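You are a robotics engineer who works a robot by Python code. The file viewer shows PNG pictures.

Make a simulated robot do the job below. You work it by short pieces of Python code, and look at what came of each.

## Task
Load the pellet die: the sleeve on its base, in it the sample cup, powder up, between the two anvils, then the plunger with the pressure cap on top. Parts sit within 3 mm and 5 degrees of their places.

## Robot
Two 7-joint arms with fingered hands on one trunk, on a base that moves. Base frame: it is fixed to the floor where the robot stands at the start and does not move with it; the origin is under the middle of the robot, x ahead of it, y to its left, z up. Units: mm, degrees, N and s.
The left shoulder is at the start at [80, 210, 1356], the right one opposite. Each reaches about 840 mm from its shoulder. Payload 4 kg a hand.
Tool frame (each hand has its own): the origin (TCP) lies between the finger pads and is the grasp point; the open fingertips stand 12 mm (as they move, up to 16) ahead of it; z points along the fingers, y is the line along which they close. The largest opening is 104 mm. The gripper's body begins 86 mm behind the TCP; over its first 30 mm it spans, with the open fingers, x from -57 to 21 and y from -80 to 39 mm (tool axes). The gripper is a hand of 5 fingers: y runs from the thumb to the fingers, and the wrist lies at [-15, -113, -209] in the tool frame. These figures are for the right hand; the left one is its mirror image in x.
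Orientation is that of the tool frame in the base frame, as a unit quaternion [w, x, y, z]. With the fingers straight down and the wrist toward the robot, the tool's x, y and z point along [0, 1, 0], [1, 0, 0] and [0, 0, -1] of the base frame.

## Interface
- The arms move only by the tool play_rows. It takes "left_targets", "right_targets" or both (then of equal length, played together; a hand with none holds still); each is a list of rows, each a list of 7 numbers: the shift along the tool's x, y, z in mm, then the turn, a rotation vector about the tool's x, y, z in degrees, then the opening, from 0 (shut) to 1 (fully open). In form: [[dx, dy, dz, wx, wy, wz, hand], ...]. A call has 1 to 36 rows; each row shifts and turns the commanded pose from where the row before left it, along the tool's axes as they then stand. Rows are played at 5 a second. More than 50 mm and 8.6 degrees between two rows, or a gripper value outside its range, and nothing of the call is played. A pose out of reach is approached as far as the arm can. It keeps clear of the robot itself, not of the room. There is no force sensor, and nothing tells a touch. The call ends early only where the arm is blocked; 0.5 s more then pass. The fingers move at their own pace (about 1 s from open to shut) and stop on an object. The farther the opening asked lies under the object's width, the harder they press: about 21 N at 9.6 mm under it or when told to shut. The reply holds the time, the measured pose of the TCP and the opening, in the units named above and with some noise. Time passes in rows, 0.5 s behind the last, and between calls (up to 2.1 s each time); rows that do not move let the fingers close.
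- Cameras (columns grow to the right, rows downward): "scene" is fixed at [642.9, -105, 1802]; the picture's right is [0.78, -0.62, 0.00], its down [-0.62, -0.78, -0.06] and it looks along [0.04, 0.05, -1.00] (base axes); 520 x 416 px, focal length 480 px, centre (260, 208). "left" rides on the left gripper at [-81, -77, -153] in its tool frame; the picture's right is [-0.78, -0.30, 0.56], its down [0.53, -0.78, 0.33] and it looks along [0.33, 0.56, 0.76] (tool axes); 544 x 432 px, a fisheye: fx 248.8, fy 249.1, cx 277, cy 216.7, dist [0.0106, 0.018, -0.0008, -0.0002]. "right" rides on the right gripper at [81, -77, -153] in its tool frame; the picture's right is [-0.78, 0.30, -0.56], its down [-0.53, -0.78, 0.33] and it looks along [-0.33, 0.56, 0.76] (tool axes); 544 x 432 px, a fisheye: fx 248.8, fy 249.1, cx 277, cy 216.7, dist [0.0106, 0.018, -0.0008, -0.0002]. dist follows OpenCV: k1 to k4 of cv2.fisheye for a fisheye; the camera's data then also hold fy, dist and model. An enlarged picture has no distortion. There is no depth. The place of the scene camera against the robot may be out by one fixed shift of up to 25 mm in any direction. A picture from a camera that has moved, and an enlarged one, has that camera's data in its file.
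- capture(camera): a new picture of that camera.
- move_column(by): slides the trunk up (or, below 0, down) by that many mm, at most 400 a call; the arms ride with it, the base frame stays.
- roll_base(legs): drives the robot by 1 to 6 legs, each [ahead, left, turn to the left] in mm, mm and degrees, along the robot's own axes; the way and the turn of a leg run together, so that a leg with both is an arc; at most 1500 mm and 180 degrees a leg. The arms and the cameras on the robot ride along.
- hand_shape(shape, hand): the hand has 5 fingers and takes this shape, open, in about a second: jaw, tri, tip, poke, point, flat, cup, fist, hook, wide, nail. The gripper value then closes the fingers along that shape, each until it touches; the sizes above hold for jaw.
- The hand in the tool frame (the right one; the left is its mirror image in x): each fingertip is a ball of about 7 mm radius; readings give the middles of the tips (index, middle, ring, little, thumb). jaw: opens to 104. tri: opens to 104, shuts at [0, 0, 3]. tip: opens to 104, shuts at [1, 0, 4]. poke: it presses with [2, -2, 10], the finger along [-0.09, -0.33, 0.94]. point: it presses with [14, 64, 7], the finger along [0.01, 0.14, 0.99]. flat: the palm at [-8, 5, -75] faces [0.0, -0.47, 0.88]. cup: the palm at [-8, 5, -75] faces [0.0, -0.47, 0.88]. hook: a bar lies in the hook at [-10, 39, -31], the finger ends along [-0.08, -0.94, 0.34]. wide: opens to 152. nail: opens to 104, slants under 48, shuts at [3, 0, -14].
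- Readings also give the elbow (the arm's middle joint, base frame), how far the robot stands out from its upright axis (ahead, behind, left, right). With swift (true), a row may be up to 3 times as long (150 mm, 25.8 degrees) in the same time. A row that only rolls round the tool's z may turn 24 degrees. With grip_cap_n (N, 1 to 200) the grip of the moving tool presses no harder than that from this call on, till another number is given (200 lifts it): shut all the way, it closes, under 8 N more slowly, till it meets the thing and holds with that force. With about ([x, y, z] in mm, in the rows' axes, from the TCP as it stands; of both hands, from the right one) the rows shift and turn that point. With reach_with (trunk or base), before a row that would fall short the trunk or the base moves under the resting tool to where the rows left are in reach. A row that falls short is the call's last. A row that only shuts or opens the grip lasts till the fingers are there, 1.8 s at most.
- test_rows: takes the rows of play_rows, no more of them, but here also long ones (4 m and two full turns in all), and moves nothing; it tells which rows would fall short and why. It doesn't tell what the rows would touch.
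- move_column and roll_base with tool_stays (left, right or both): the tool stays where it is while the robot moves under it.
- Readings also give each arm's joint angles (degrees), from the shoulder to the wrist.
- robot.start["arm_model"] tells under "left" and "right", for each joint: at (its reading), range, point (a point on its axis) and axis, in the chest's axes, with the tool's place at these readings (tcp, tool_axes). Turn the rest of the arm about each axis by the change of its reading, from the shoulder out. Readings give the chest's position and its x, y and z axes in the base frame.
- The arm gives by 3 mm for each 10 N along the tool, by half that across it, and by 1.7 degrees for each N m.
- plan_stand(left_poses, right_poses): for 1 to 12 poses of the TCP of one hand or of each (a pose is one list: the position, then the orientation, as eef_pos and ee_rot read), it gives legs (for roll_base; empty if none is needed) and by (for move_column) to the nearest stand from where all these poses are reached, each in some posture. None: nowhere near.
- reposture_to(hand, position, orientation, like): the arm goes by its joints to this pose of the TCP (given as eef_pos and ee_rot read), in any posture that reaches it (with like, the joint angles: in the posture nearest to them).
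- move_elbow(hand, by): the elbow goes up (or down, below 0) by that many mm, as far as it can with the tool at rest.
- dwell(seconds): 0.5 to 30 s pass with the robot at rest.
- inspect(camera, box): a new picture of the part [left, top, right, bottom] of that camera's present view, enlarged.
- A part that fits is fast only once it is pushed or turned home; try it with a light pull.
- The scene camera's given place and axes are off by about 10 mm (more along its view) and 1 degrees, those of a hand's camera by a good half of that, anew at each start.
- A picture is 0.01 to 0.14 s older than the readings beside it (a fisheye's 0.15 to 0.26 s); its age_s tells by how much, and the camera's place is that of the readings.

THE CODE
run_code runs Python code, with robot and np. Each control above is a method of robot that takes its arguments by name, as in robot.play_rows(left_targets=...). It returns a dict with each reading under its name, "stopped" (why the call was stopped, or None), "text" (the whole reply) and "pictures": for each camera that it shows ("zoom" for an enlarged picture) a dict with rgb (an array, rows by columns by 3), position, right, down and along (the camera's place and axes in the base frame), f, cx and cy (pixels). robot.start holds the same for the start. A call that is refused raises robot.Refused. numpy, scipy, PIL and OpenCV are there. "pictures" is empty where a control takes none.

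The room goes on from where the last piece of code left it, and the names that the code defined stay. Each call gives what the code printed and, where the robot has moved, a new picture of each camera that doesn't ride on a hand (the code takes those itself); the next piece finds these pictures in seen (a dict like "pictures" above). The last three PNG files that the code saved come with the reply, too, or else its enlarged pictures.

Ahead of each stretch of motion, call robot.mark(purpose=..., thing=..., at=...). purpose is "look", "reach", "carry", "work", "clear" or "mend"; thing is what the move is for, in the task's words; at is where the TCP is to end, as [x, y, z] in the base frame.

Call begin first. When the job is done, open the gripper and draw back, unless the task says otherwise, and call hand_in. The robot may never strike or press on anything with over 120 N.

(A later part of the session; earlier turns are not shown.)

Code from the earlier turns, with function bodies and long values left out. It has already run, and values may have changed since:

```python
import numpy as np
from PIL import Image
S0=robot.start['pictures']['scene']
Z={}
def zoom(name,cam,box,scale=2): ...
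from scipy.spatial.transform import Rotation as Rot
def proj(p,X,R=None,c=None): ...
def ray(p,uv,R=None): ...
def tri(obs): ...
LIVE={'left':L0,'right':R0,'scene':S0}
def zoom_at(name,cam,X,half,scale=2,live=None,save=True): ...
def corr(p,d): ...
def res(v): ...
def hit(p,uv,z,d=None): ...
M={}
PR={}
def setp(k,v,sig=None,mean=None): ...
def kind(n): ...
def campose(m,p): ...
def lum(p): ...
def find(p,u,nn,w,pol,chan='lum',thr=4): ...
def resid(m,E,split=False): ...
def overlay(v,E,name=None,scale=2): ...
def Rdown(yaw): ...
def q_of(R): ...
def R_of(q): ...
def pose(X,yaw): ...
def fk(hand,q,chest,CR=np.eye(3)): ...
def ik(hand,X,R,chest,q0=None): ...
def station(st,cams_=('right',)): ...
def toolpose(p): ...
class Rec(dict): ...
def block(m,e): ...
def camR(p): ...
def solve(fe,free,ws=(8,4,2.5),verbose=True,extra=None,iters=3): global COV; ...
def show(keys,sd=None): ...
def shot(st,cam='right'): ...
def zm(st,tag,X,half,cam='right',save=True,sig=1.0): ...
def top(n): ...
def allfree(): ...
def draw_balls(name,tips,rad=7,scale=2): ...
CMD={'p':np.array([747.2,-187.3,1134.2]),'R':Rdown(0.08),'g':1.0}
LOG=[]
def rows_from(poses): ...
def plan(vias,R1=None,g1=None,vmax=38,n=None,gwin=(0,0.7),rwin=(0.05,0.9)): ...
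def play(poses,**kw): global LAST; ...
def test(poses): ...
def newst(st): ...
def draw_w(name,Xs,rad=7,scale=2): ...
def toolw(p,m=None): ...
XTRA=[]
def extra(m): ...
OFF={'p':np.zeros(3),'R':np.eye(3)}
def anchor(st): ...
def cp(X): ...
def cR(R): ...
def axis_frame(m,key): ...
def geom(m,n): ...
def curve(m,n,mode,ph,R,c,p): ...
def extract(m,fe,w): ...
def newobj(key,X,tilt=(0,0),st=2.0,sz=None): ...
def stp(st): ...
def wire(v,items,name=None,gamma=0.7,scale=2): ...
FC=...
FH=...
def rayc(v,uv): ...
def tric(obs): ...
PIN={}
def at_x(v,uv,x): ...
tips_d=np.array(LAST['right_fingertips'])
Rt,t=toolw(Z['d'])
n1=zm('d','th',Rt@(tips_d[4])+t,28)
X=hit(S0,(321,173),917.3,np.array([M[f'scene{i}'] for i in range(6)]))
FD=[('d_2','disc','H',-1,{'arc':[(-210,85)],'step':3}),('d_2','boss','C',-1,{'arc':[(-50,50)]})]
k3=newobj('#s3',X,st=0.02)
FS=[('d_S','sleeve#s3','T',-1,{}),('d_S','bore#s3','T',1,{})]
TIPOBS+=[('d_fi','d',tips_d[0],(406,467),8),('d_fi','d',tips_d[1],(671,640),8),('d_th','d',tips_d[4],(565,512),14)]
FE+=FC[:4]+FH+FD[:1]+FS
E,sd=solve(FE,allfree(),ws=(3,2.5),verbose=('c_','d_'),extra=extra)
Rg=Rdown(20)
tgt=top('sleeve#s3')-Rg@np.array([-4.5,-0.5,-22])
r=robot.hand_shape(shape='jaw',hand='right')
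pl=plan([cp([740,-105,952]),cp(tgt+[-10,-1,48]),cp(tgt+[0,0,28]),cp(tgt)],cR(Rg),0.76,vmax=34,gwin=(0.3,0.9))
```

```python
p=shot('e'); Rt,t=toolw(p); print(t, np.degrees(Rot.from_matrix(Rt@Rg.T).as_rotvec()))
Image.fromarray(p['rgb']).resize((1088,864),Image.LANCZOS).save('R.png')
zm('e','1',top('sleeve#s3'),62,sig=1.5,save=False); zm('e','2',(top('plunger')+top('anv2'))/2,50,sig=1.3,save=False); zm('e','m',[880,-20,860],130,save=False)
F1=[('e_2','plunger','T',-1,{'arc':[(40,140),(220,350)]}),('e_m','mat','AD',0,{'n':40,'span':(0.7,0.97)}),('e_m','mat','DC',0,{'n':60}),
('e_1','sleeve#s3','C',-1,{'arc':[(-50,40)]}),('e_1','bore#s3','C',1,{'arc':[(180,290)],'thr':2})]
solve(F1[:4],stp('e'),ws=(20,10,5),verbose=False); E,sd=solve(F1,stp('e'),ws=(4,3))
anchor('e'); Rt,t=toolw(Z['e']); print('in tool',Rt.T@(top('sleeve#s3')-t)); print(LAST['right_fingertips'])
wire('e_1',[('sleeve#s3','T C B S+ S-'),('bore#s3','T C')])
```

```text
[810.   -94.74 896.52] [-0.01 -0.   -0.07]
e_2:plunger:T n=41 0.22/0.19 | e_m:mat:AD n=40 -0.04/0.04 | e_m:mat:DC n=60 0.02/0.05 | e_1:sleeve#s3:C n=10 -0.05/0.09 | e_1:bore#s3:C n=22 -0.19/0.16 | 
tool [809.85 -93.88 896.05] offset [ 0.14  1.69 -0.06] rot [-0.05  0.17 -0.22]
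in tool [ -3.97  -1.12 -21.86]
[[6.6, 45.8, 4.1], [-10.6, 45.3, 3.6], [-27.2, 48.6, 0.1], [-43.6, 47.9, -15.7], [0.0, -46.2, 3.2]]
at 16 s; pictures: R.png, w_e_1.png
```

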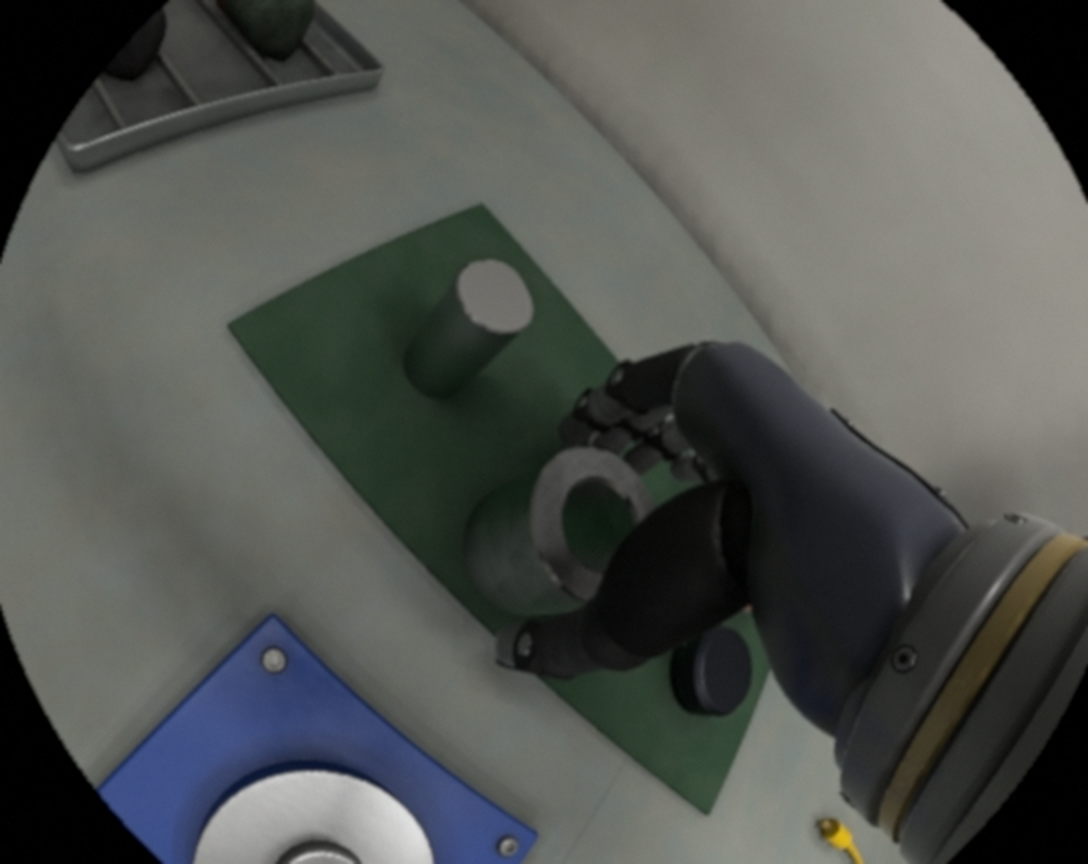

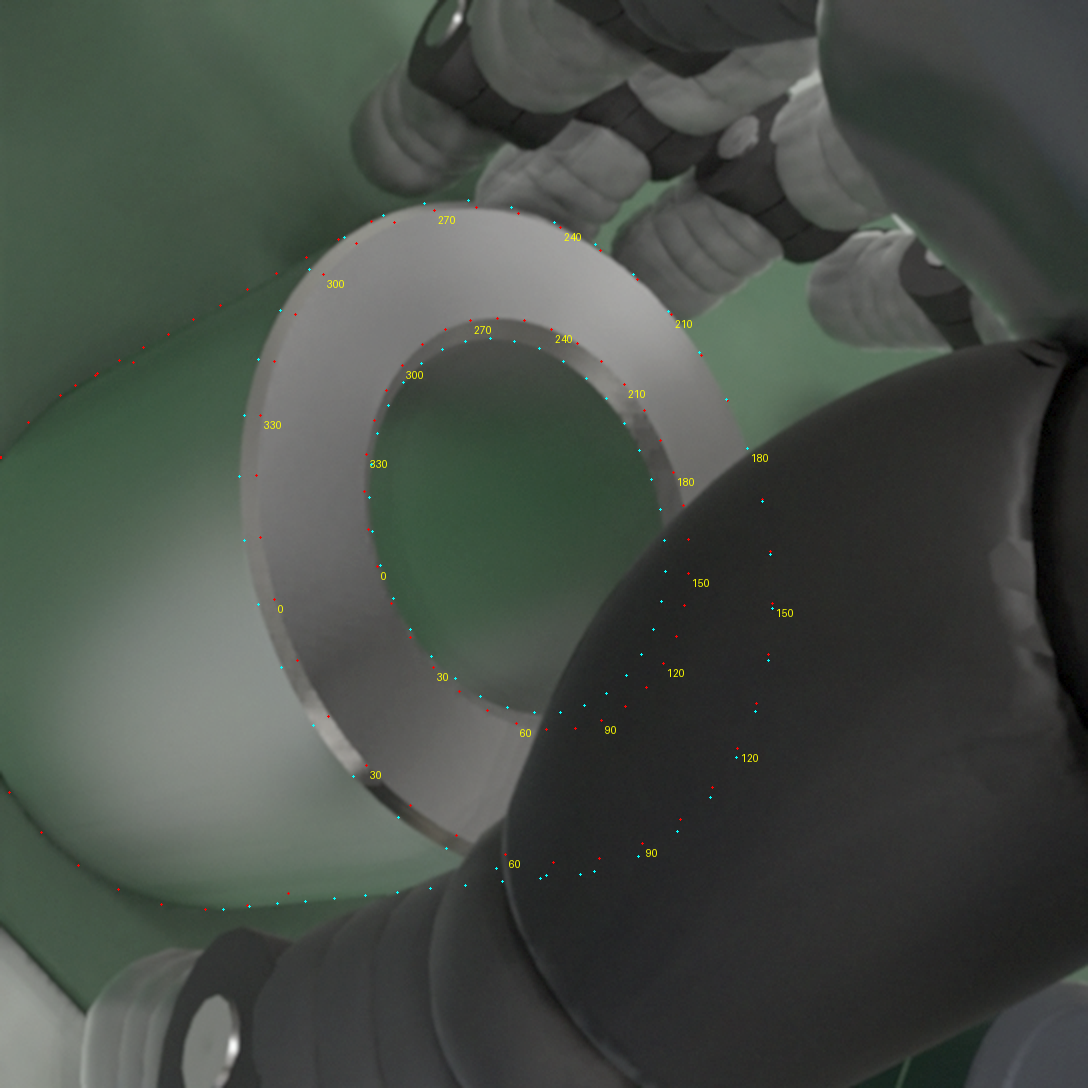

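```python
robot.mark(purpose='mend',thing='sleeve',at=[809.9,-93.9,904.])
play([(CMD['p'].copy(),CMD['R'].copy(),0.0)]); print(LAST['right_fingertips'])
p=shot('f'); zm('f','1',top('sleeve#s3')+[0,0,-20],70,sig=1.5,save=False)
play(plan([CMD['p']+[0,0,8]],n=3)); print(LAST['right_fingertips'])
p=shot('g'); zm('g','1',top('sleeve#s3')+[0,0,-12],70,sig=1.5,save=False)
```

```text
t=17.6 rows=1 stopped=None pos=[810.3, -96.1, 897.6] err=[ 0.59 -0.53  1.48] roterr=[-0.    0.1  -0.09] open=51.5
  tips [6.3, 30.6, 3.8] [-10.5, 31.7, 3.7] [-0.2, -35.8, 3.3] q [9.5, 9.9, -15.5, 86.4, 12.3, -59.9, -16.1] chest [304.5, 39.5, 1354.6]
[[6.3, 30.6, 3.8], [-10.5, 31.7, 3.7], [-27.5, 25.9, 0.2], [-43.6, 20.9, -12.2], [-0.2, -35.8, 3.3]]
t=18.8 rows=3 stopped=None pos=[808.0, -94.4, 903.1] err=[-1.71  1.17 -1.02] roterr=[ 0.04  0.35 -0.41] open=44.8
  tips [7.0, 29.9, 4.1] [-12.2, 32.1, 4.8] [1.2, -34.1, 2.8] q [9.5, 9.9, -15.5, 87.9, 12.1, -61.5, -15.6] chest [304.7, 39.8, 1356.1]
[[7.0, 29.9, 4.1], [-12.2, 32.1, 4.8], [-27.5, 23.8, 0.0], [-43.0, 25.6, -12.1], [1.2, -34.1, 2.8]]
at 19 s; pictures: scene, 077_zoom.png, 080_zoom.png
```

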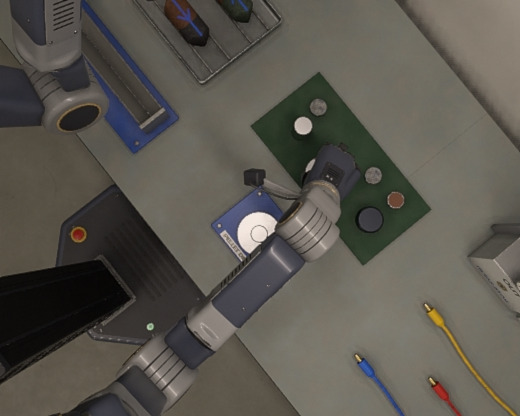

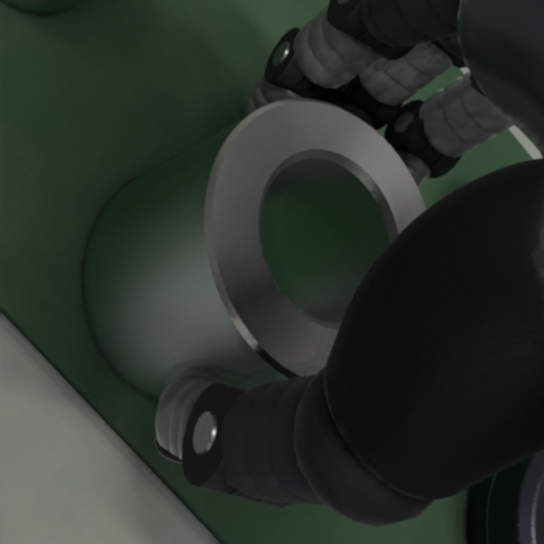

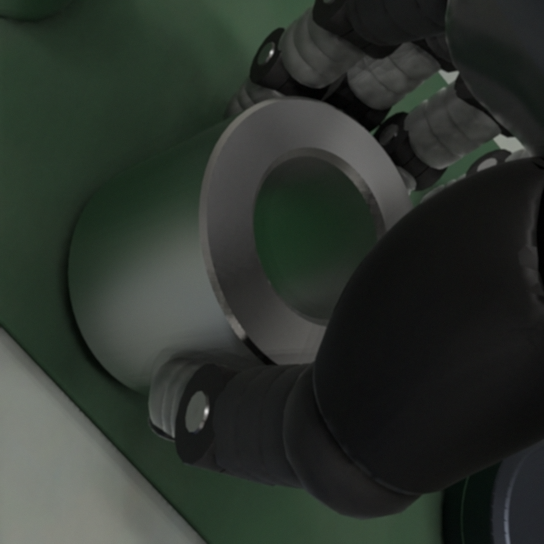

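```python
p=shot('h'); zm('h','1',top('sleeve#s3')+[0,0,-12],70,sig=1.5,save=False); zm('h','2',(top('plunger')+top('anv2'))/2,50,sig=1.3,save=False); zm('h','m',[880,-20,860],130,save=False)
held=np.array([-4,-1.1,-21.9])
for s_ in 'fgh':
    Rt,t=toolw(Z[s_]); newobj('#s'+s_,Rt@held+t); wire(s_+'_1',[('sleeve#s'+s_,'T C B S+ S-'),('bore#s'+s_,'T C')]); print(s_,t)
```

```text
f [810.13 -94.56 896.9 ]
g [808.21 -93.08 905.5 ]
h [808.21 -93.08 905.5 ]
at 19 s; pictures: w_f_1.png, w_g_1.png, w_h_1.png
```

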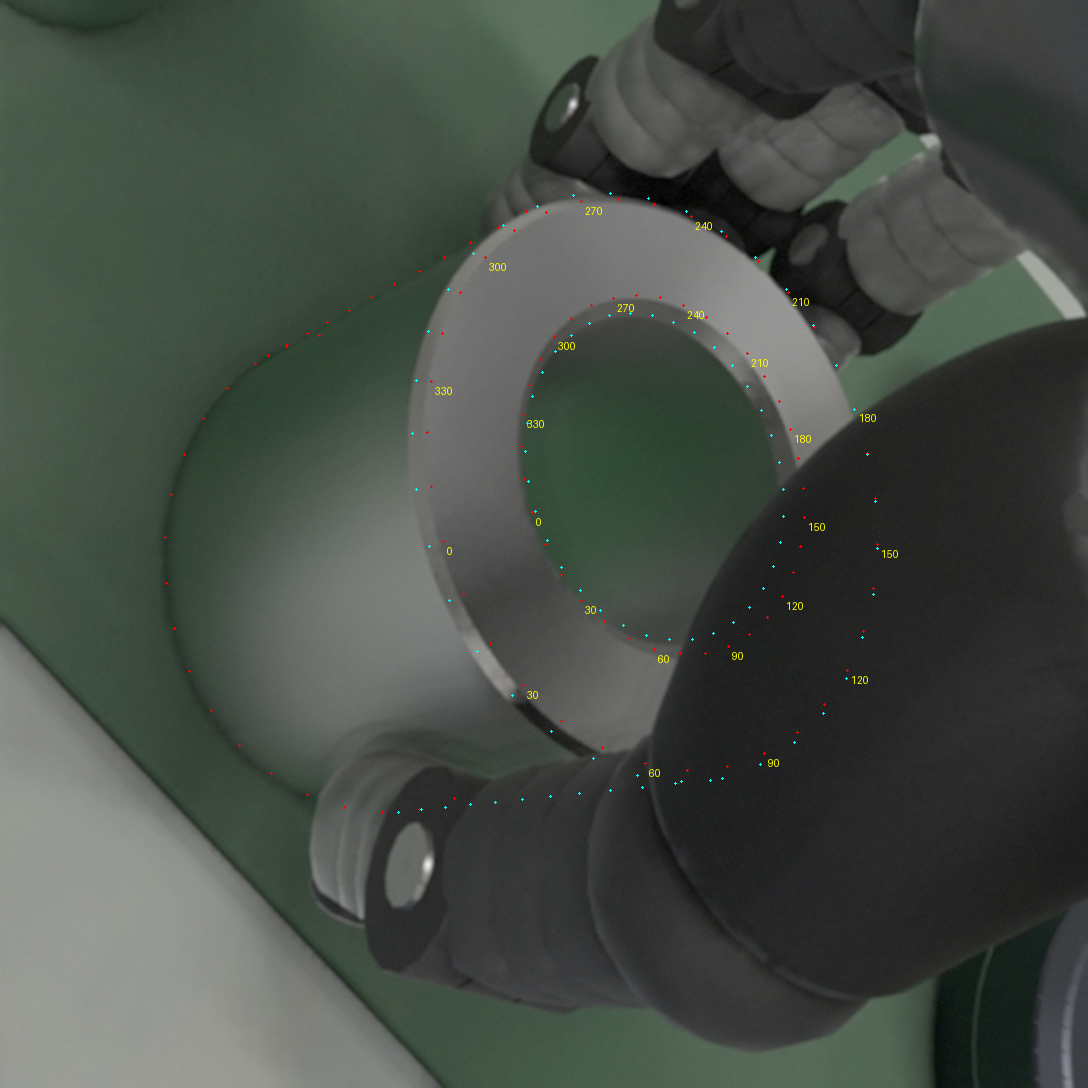

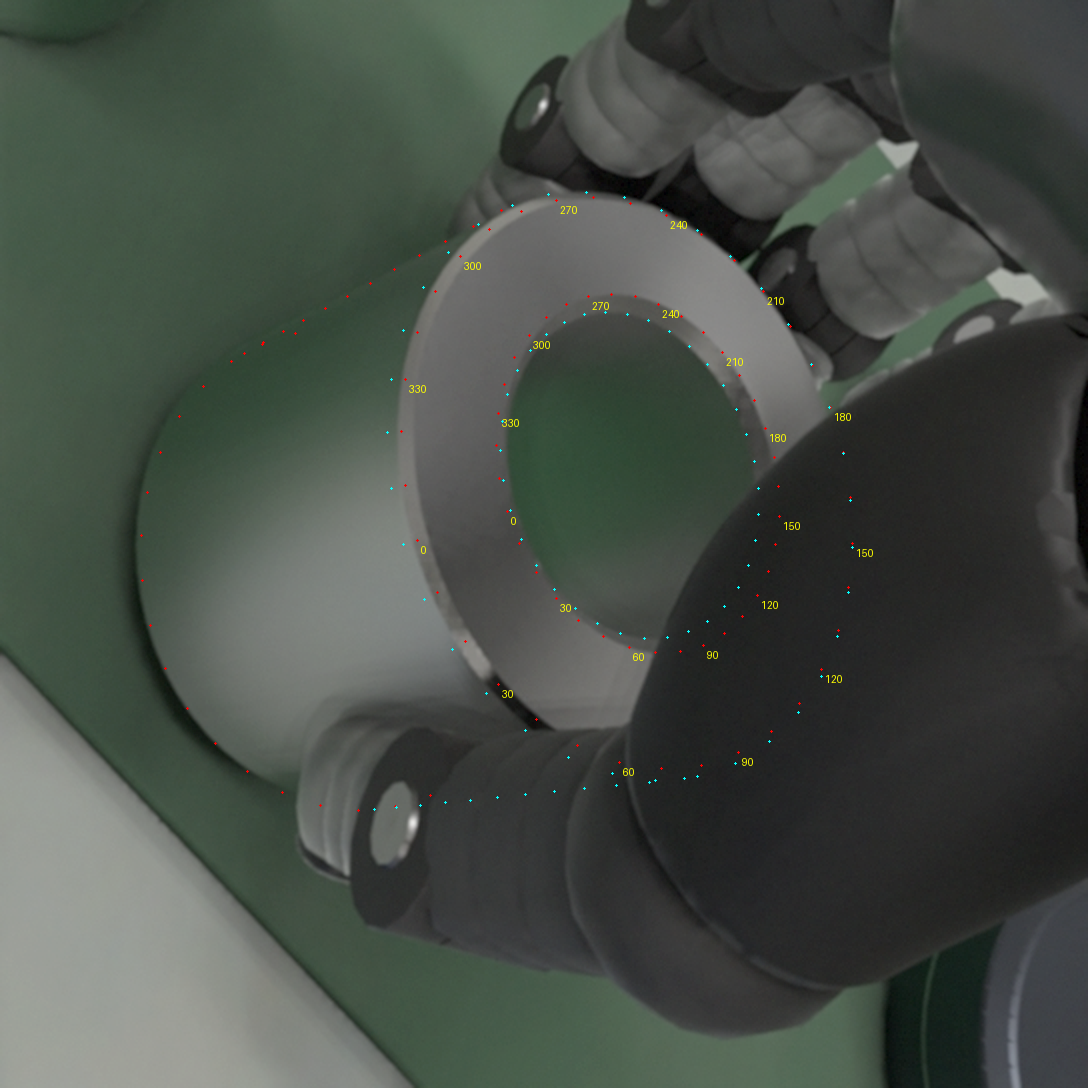

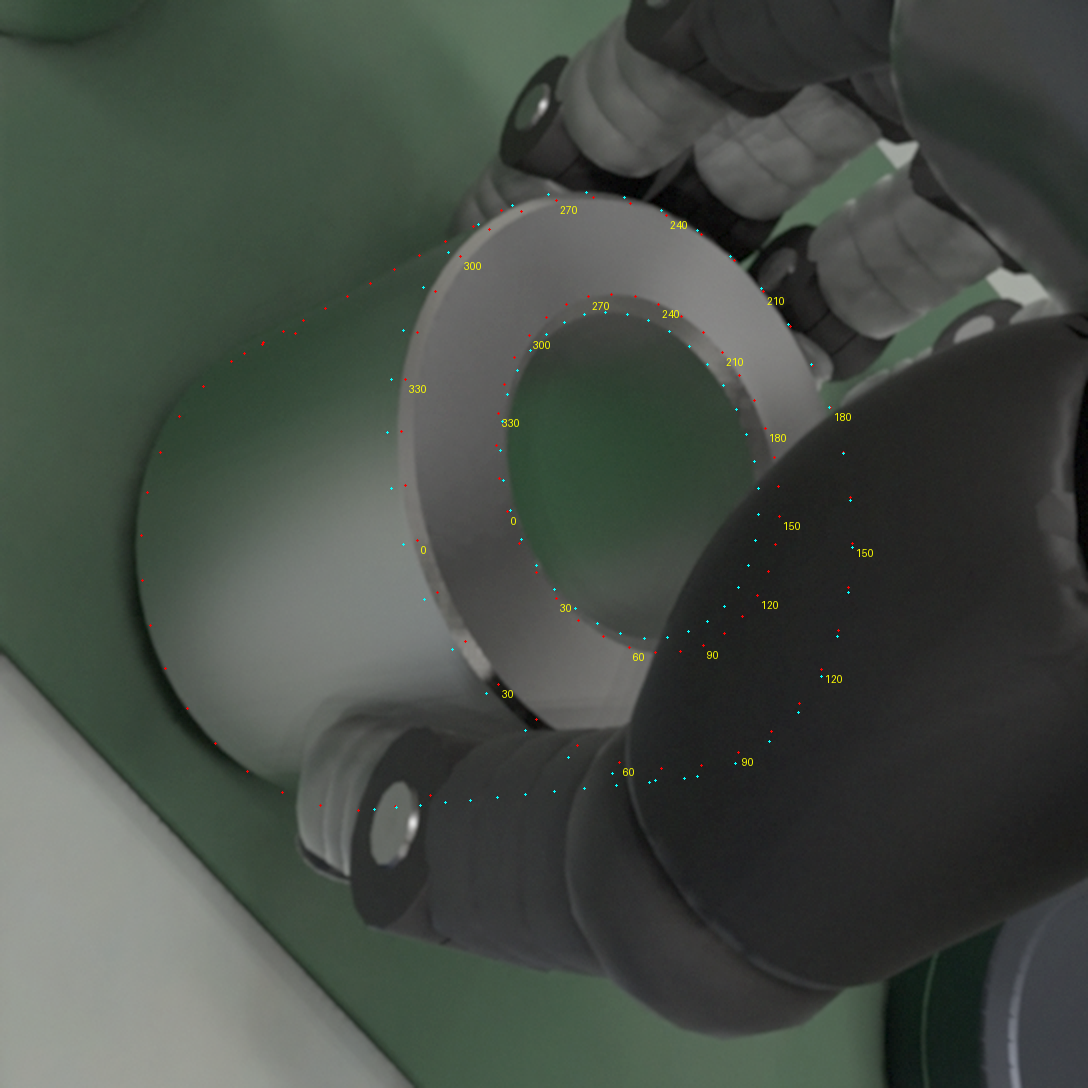

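```python
def intool(key,st):
    Rt,t=toolw(Z[st]); X,Q=axis_frame(M,key); a=Rt.T@Q[:,2]; return Rt.T@(X-t),a
def sleeve_feats(v,key,bottom=True):
    s_,b_='sleeve'+key,'bore'+key
    F=[(v,s_,'C',-1,{'arc':[(-75,-5)]}),(v,s_,'H',-1,{'arc':[(195,275)]}),(v,b_,'T',1,{'arc':[(-40,0),(165,200),(245,320)],'thr':2}),(v,b_,'C',1,{'arc':[(170,290)],'thr':2,'w':.6})]
    if bottom: F+=[(v,s_,'B',-1,{'arc':[(-45,45)],'thr':1.5,'step':3})]
    return F
F1=[('h_2','plunger','T',-1,{'arc':[(40,140),(220,350)]}),('h_m','mat','AD',0,{'n':40,'span':(0.7,0.97)}),('h_m','mat','DC',0,{'n':60})]
solve(F1,stp('h'),ws=(20,10,5,3),verbose=True); anchor('h')
Rt,t=toolw(Z['h']); ko=newobj('#sh',Rt@held+t,st=5)
F=sleeve_feats('h_1','#sh')
solve([F[0],F[1],F[4]],ko,ws=(8,5),verbose=False); E,sd=solve(F,ko,ws=(3,2.5)); show(ko,sd); print(intool('#sh','h'))
overlay('h_1',E)
```

```text
h_2:plunger:T n=34 0.79/0.35 | h_m:mat:AD n=40 -0.03/0.03 | h_m:mat:DC n=60 -0.02/0.09 | 
tool [808.54 -93.62 902.34] offset [-1.17  1.95 -1.78] rot [-0.06  0.22 -0.32]
h_1:sleeve#sh:C n=13 0.20/0.18 | h_1:sleeve#sh:H n=16 -0.03/0.22 | h_1:bore#sh:T n=27 -0.20/0.13 | h_1:bore#sh:C n=20 -0.19/0.19 | h_1:sleeve#sh:B n=29 -0.01/0.06 | 
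#sh.x=810.15±0.25, #sh.y=-98.38±0.08, #sh.z=923.02±0.27, #sh.tx=1.75±0.18, #sh.ty=0.95±0.22
(array([ -5.03,  -0.15, -20.68]), array([-0.03,  0.  , -1.  ]))
at 19 s; pictures: ov_h_1.png
```

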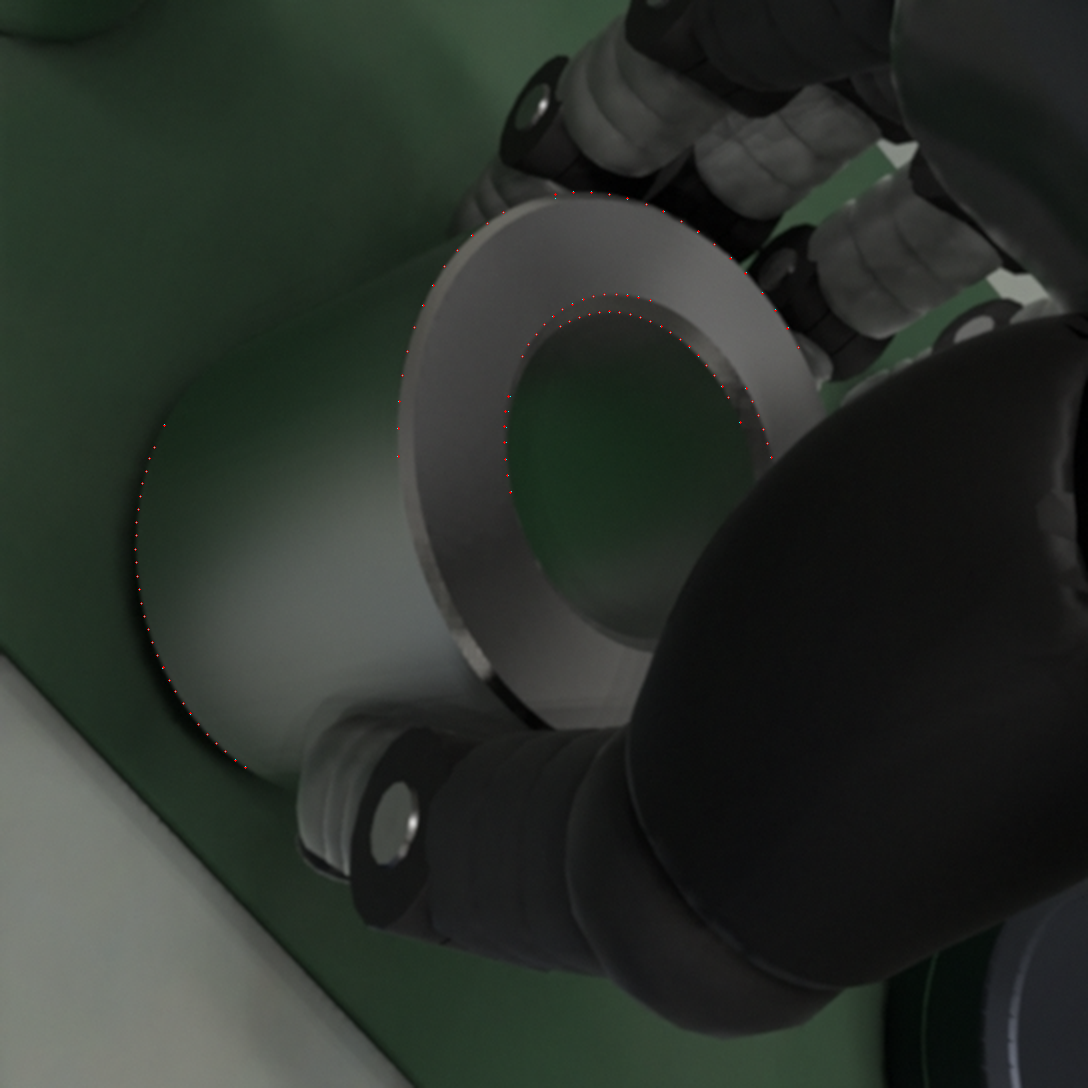

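```python
r=robot.dwell(seconds=1.0); print(r['time_s'],r['right_eef_pos'],r['right_opening'],r['right_fingertips'])
p=shot('i'); zm('i','1',top('sleeve#s3')+[0,0,-12],70,sig=1.5,save=False)
Rt,t=toolw(Z['i']); h_,a_=intool('#sh','h'); ko=newobj('#si',Rt@h_+t,tilt=(M['#sh.tx'],M['#sh.ty']),st=5)
F=sleeve_feats('i_1','#si')
solve([F[0],F[1],F[4]],ko,ws=(8,5),verbose=False); E,sd=solve(F,ko,ws=(3,2.5)); show(ko,sd); h2,a2=intool('#si','i'); print(h_,np.degrees(a_),h2,np.degrees(a2))
overlay('i_1',E)
```

```text
19.8 [809.2, -95.6, 904.3] 44.8 [[7.0, 29.9, 4.1], [-12.2, 32.1, 4.8], [-27.5, 23.8, 0.0], [-43.0, 25.6, -12.1], [1.2, -34.1, 2.8]]
i_1:sleeve#si:C n=13 0.23/0.22 | i_1:sleeve#si:H n=16 -0.05/0.27 | i_1:bore#si:T n=21 -0.32/0.13 | i_1:bore#si:C n=21 -0.12/0.17 | i_1:sleeve#si:B n=30 -0.01/0.05 | 
#si.x=810.65±0.25, #si.y=-99.46±0.08, #si.z=924.86±0.28, #si.tx=1.92±0.18, #si.ty=0.85±0.23
[ -5.03  -0.15 -20.68] [ -1.99   0.16 -57.26] [ -4.93  -0.31 -20.68] [ -2.02   0.07 -57.26]
at 20 s; pictures: scene, ov_i_1.png
```

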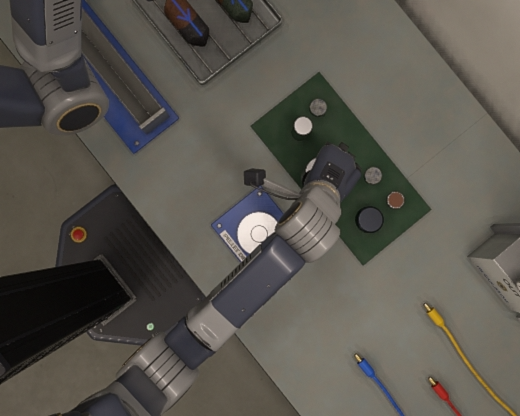

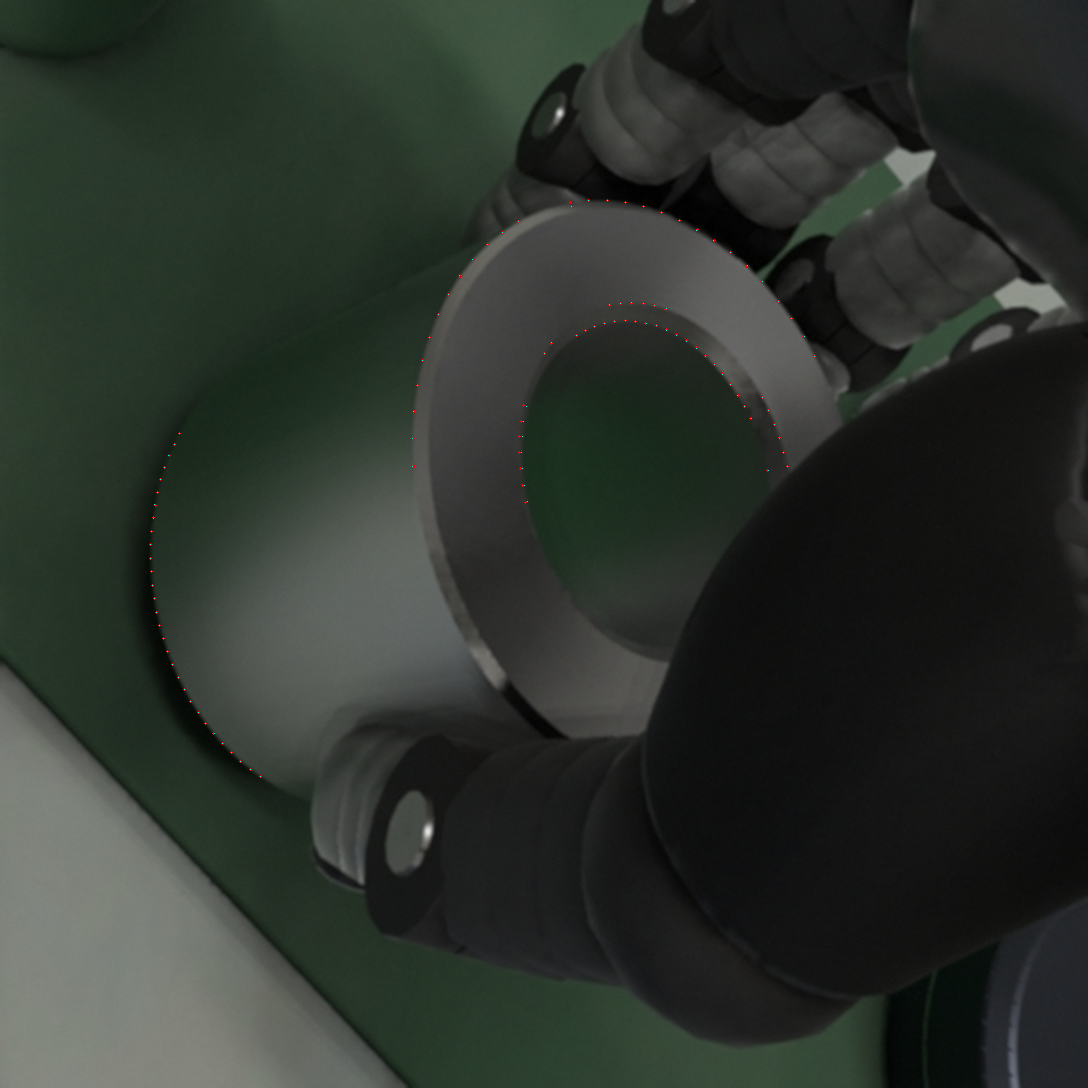

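```python
def level(R,a):
    """turn R the least so that the held part's axis a (tool frame) stands upright"""
    w=R@a; ax=np.cross(w,[0,0,1.]); s=np.linalg.norm(ax)
    return Rot.from_rotvec(ax/max(s,1e-12)*np.arcsin(s)).as_matrix()@R
held,hax=intool('#si','i')
OFF['p']=np.array([-1.4,1.8,0.0]); OFF['R']=Rot.from_rotvec(np.radians([0,0.1,-0.3])).as_matrix()
Rd=level(Rdown(20),hax); b=top('boss')
tgt=np.array([b[0],b[1],b[2]+6+M['sleeve.h']])-Rd@held
robot.mark(purpose='carry',thing='sleeve',at=[float(tgt[0]),float(tgt[1]),float(tgt[2]-13.8)])
s0=CMD['p'].copy(); e0=cp(tgt); print(s0,e0)
dz=e0[2]-s0[2]
pl=plan([s0+(e0-s0)*[.1,.1,0]+[0,0,dz*0.6],s0+(e0-s0)*[.45,.45,0]+[0,0,dz+4],s0+(e0-s0)*[.85,.85,0]+[0,0,dz+3],e0],cR(Rd),vmax=17)
print(np.array([p_[0] for p_ in pl]))
play(pl)
```

```text
[809.71 -95.57 904.12] [ 657.73 -112.5   930.66]
[[ 808.5   -95.7   905.79]
 [ 804.99  -96.09  910.43]
 [ 798.87  -96.78  916.99]
 [ 788.94  -97.88  922.81]
 [ 776.39  -99.28  927.92]
 [ 762.   -100.88  932.11]
 [ 746.35 -102.63  934.49]
 [ 730.22 -104.42  934.63]
 [ 714.38 -106.19  934.47]
 [ 699.4  -107.86  934.19]
 [ 685.86 -109.37  933.83]
 [ 674.34 -110.65  933.21]
 [ 665.47 -111.64  931.96]
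 [ 659.76 -112.27  931.  ]
 [ 657.73 -112.5   930.66]]
t=23.3 rows=15 stopped=None pos=[656.4, -112.4, 932.7] err=[-1.33  0.1   2.04] roterr=[ 0.02  0.2  -0.  ] open=44.8
  tips [5.5, 29.6, 3.9] [-10.2, 32.0, 4.0] [0.1, -34.5, 2.5] q [14.0, -21.3, -12.9, 118.3, 8.9, -62.7, -26.0] chest [303.7, 39.8, 1355.7]
at 23 s; pictures: scene
```

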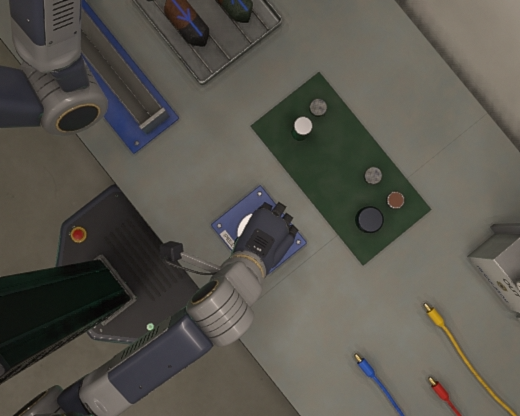

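```python
def tilt_of(w): return np.degrees([-w[1],w[0]])
p=shot('j'); Rt,t=toolw(p); print(t, np.degrees(Rot.from_matrix(Rt@Rd.T).as_rotvec()))
Image.fromarray(p['rgb']).resize((1088,864),Image.LANCZOS).save('R.png')
ko=newobj('#sj',Rt@held+t,tilt_of(Rt@hax),st=5)
zm('j','1',top('sleeve#sj')+[0,0,-10],62,sig=1.5,save=False); zm('j','2',top('disc')+[0,0,5],58,sig=1.5,save=False)
wire('j_1',[('sleeve#sj','T C B S+ S-'),('bore#sj','T C')]); wire('j_2',[('disc','T'),('sleeve#sj','B S+ S-')])
```

```text
[ 655.93 -111.08  932.06] [-0.    0.05  0.32]
at 23 s; pictures: R.png, w_j_1.png, w_j_2.png
```

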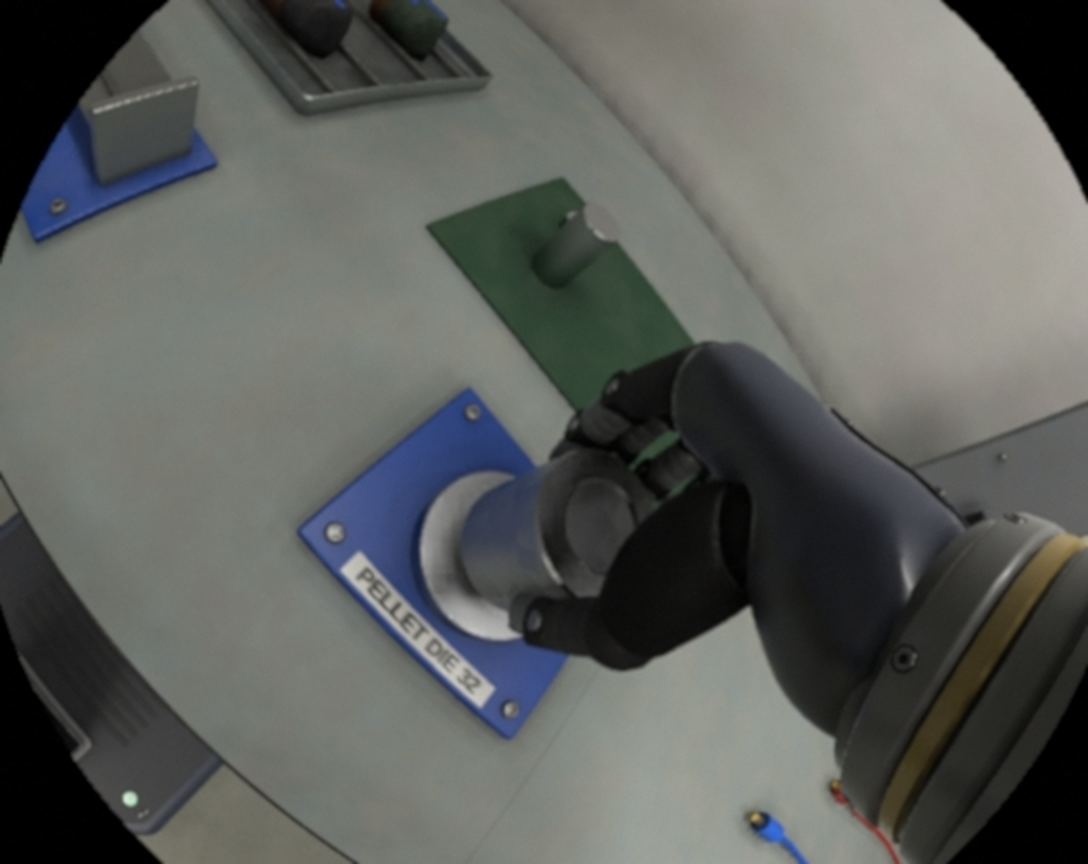

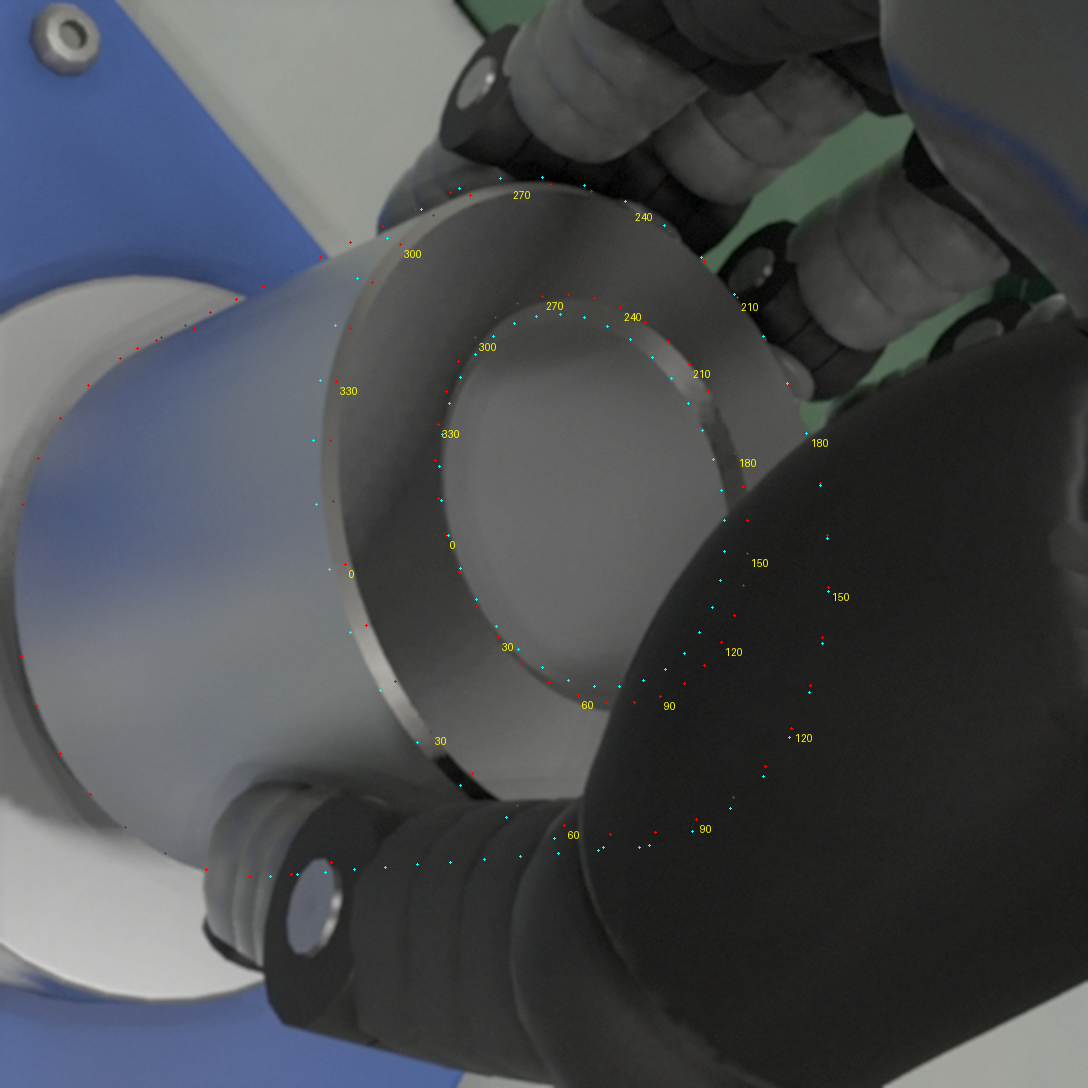

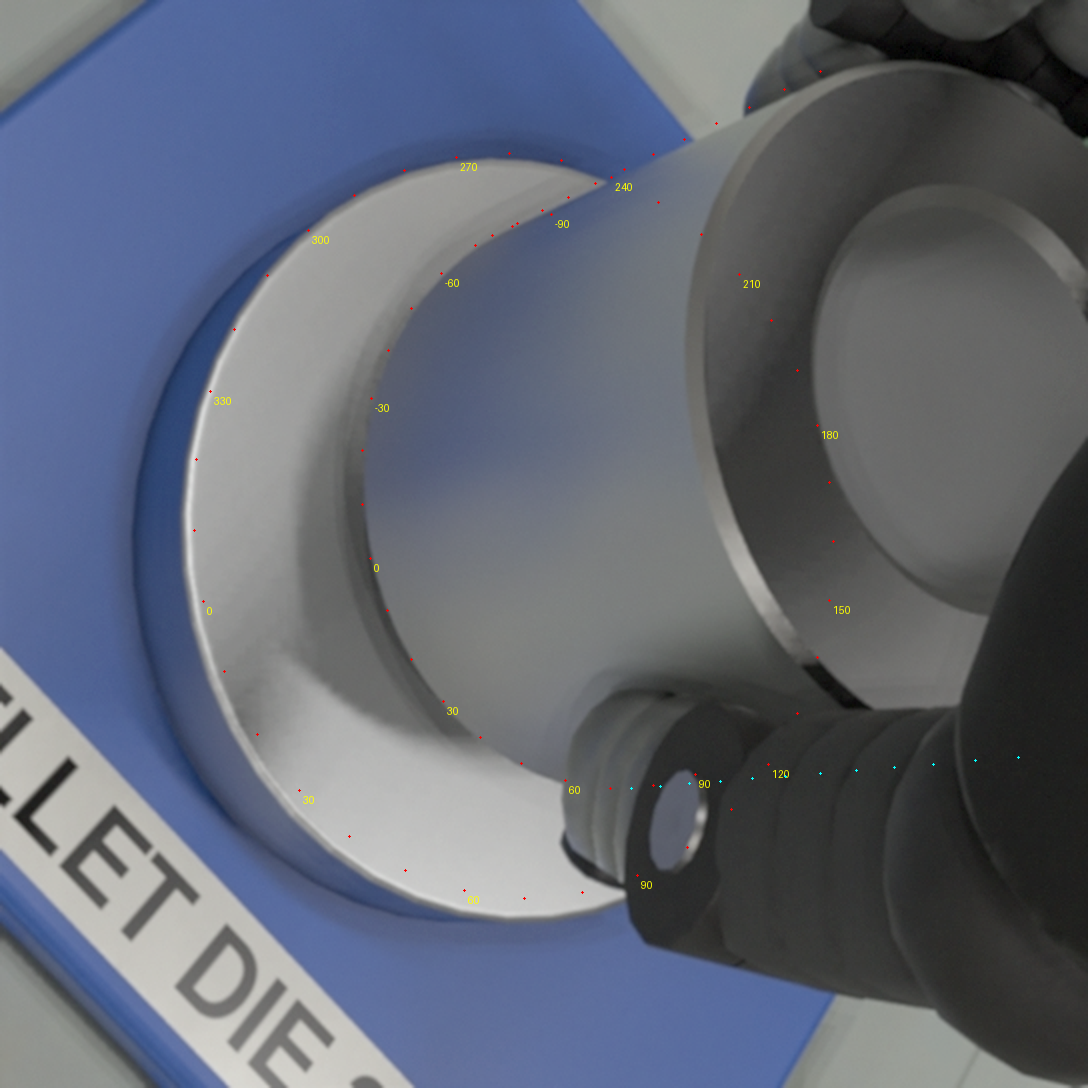

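```python
zm('j','m',[830,0,861],(70,70),save=False)
FJ=[('j_2','disc','H',-1,{'arc':[(-112,85)],'step':3}),('j_m','mat','DC',0,{'n':50}),('j_m','mat','AD',0,{'n':20,'span':(0.6,0.68)}),('j_m','plunger','T',-1,{'arc':[(60,300)],'step':10})]
solve(FJ[:2],stp('j'),ws=(14,8,4),verbose=False); E1,sd=solve(FJ[:2],stp('j'),ws=(3,)); show(stp('j'),sd); anchor('j')
Rt,t=toolw(Z['j']); ko=newobj('#sj',Rt@held+t,tilt_of(Rt@hax),st=5)
s_,b_='sleeve#sj','bore#sj'
F=[('j_2',s_,'B',1,{'arc':[(-75,-40),(45,58)],'step':2,'thr':2}),('j_2',s_,'B',-1,{'arc':[(-15,20)],'step':2,'thr':1.5}),('j_1',s_,'S-',0,{'span':(0.05,0.95),'thr':2}),
('j_1',s_,'T',1,{'arc':[(-60,25)],'thr':2,'step':3}),('j_1',s_,'H',-1,{'arc':[(245,270)],'step':3}),('j_1',b_,'T',-1,{'arc':[(-60,20)],'thr':2,'step':3}),('j_1',b_,'C',-1,{'arc':[(172,192)],'thr':2,'step':3}),('j_1',b_,'C',1,{'arc':[(200,225)],'thr':2,'step':3})]
solve([F[0],F[1],F[2],F[3],F[5]],ko,ws=(6,4),verbose=False); E,sd=solve(F,ko,ws=(3,2.5)); show(ko,sd); print(intool('#sj','j'))
X,Q=axis_frame(M,'#sj'); print('bottom',X-Q[:,2]*M['sleeve.h'],'boss',top('boss'))
overlay('j_1',E); overlay('j_2',E+E1); overlay('j_m',E1)
```

```text
j_2:disc:H n=64 0.30/0.34 | j_m:mat:DC n=50 0.01/0.04 | 
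j.0=1.36±0.12, j.1=0.47±0.12, j.2=-0.66±0.30, j.3=0.01±0.09, j.4=0.01±0.09, j.5=0.00±0.06
tool [ 657.29 -110.62  931.4 ] offset [-0.44  1.88  0.74] rot [0.   0.16 0.02]
j_2:sleeve#sj:B n=25 0.11/0.20 | j_2:sleeve#sj:B n=18 -0.22/0.21 | j_1:sleeve#sj:S- n=21 0.25/0.32 | j_1:sleeve#sj:T n=22 -0.03/0.14 | j_1:sleeve#sj:H n=9 -0.05/0.12 | j_1:bore#sj:T n=24 -0.16/0.29 | j_1:bore#sj:C n=7 -0.07/0.05 | j_1:bore#sj:C n=7 -0.31/0.33 | 
#sj.x=658.54±0.18, #sj.y=-115.40±0.07, #sj.z=952.12±0.24, #sj.tx=0.57±0.09, #sj.ty=0.20±0.11
(array([ -5.64,  -0.48, -20.54]), array([-0.05,  0.  , -1.  ]))
bottom [ 658.34 -114.84  895.1 ] boss [ 657.45 -114.75  888.48]
at 23 s; pictures: ov_j_1.png, ov_j_2.png, ov_j_m.png
```

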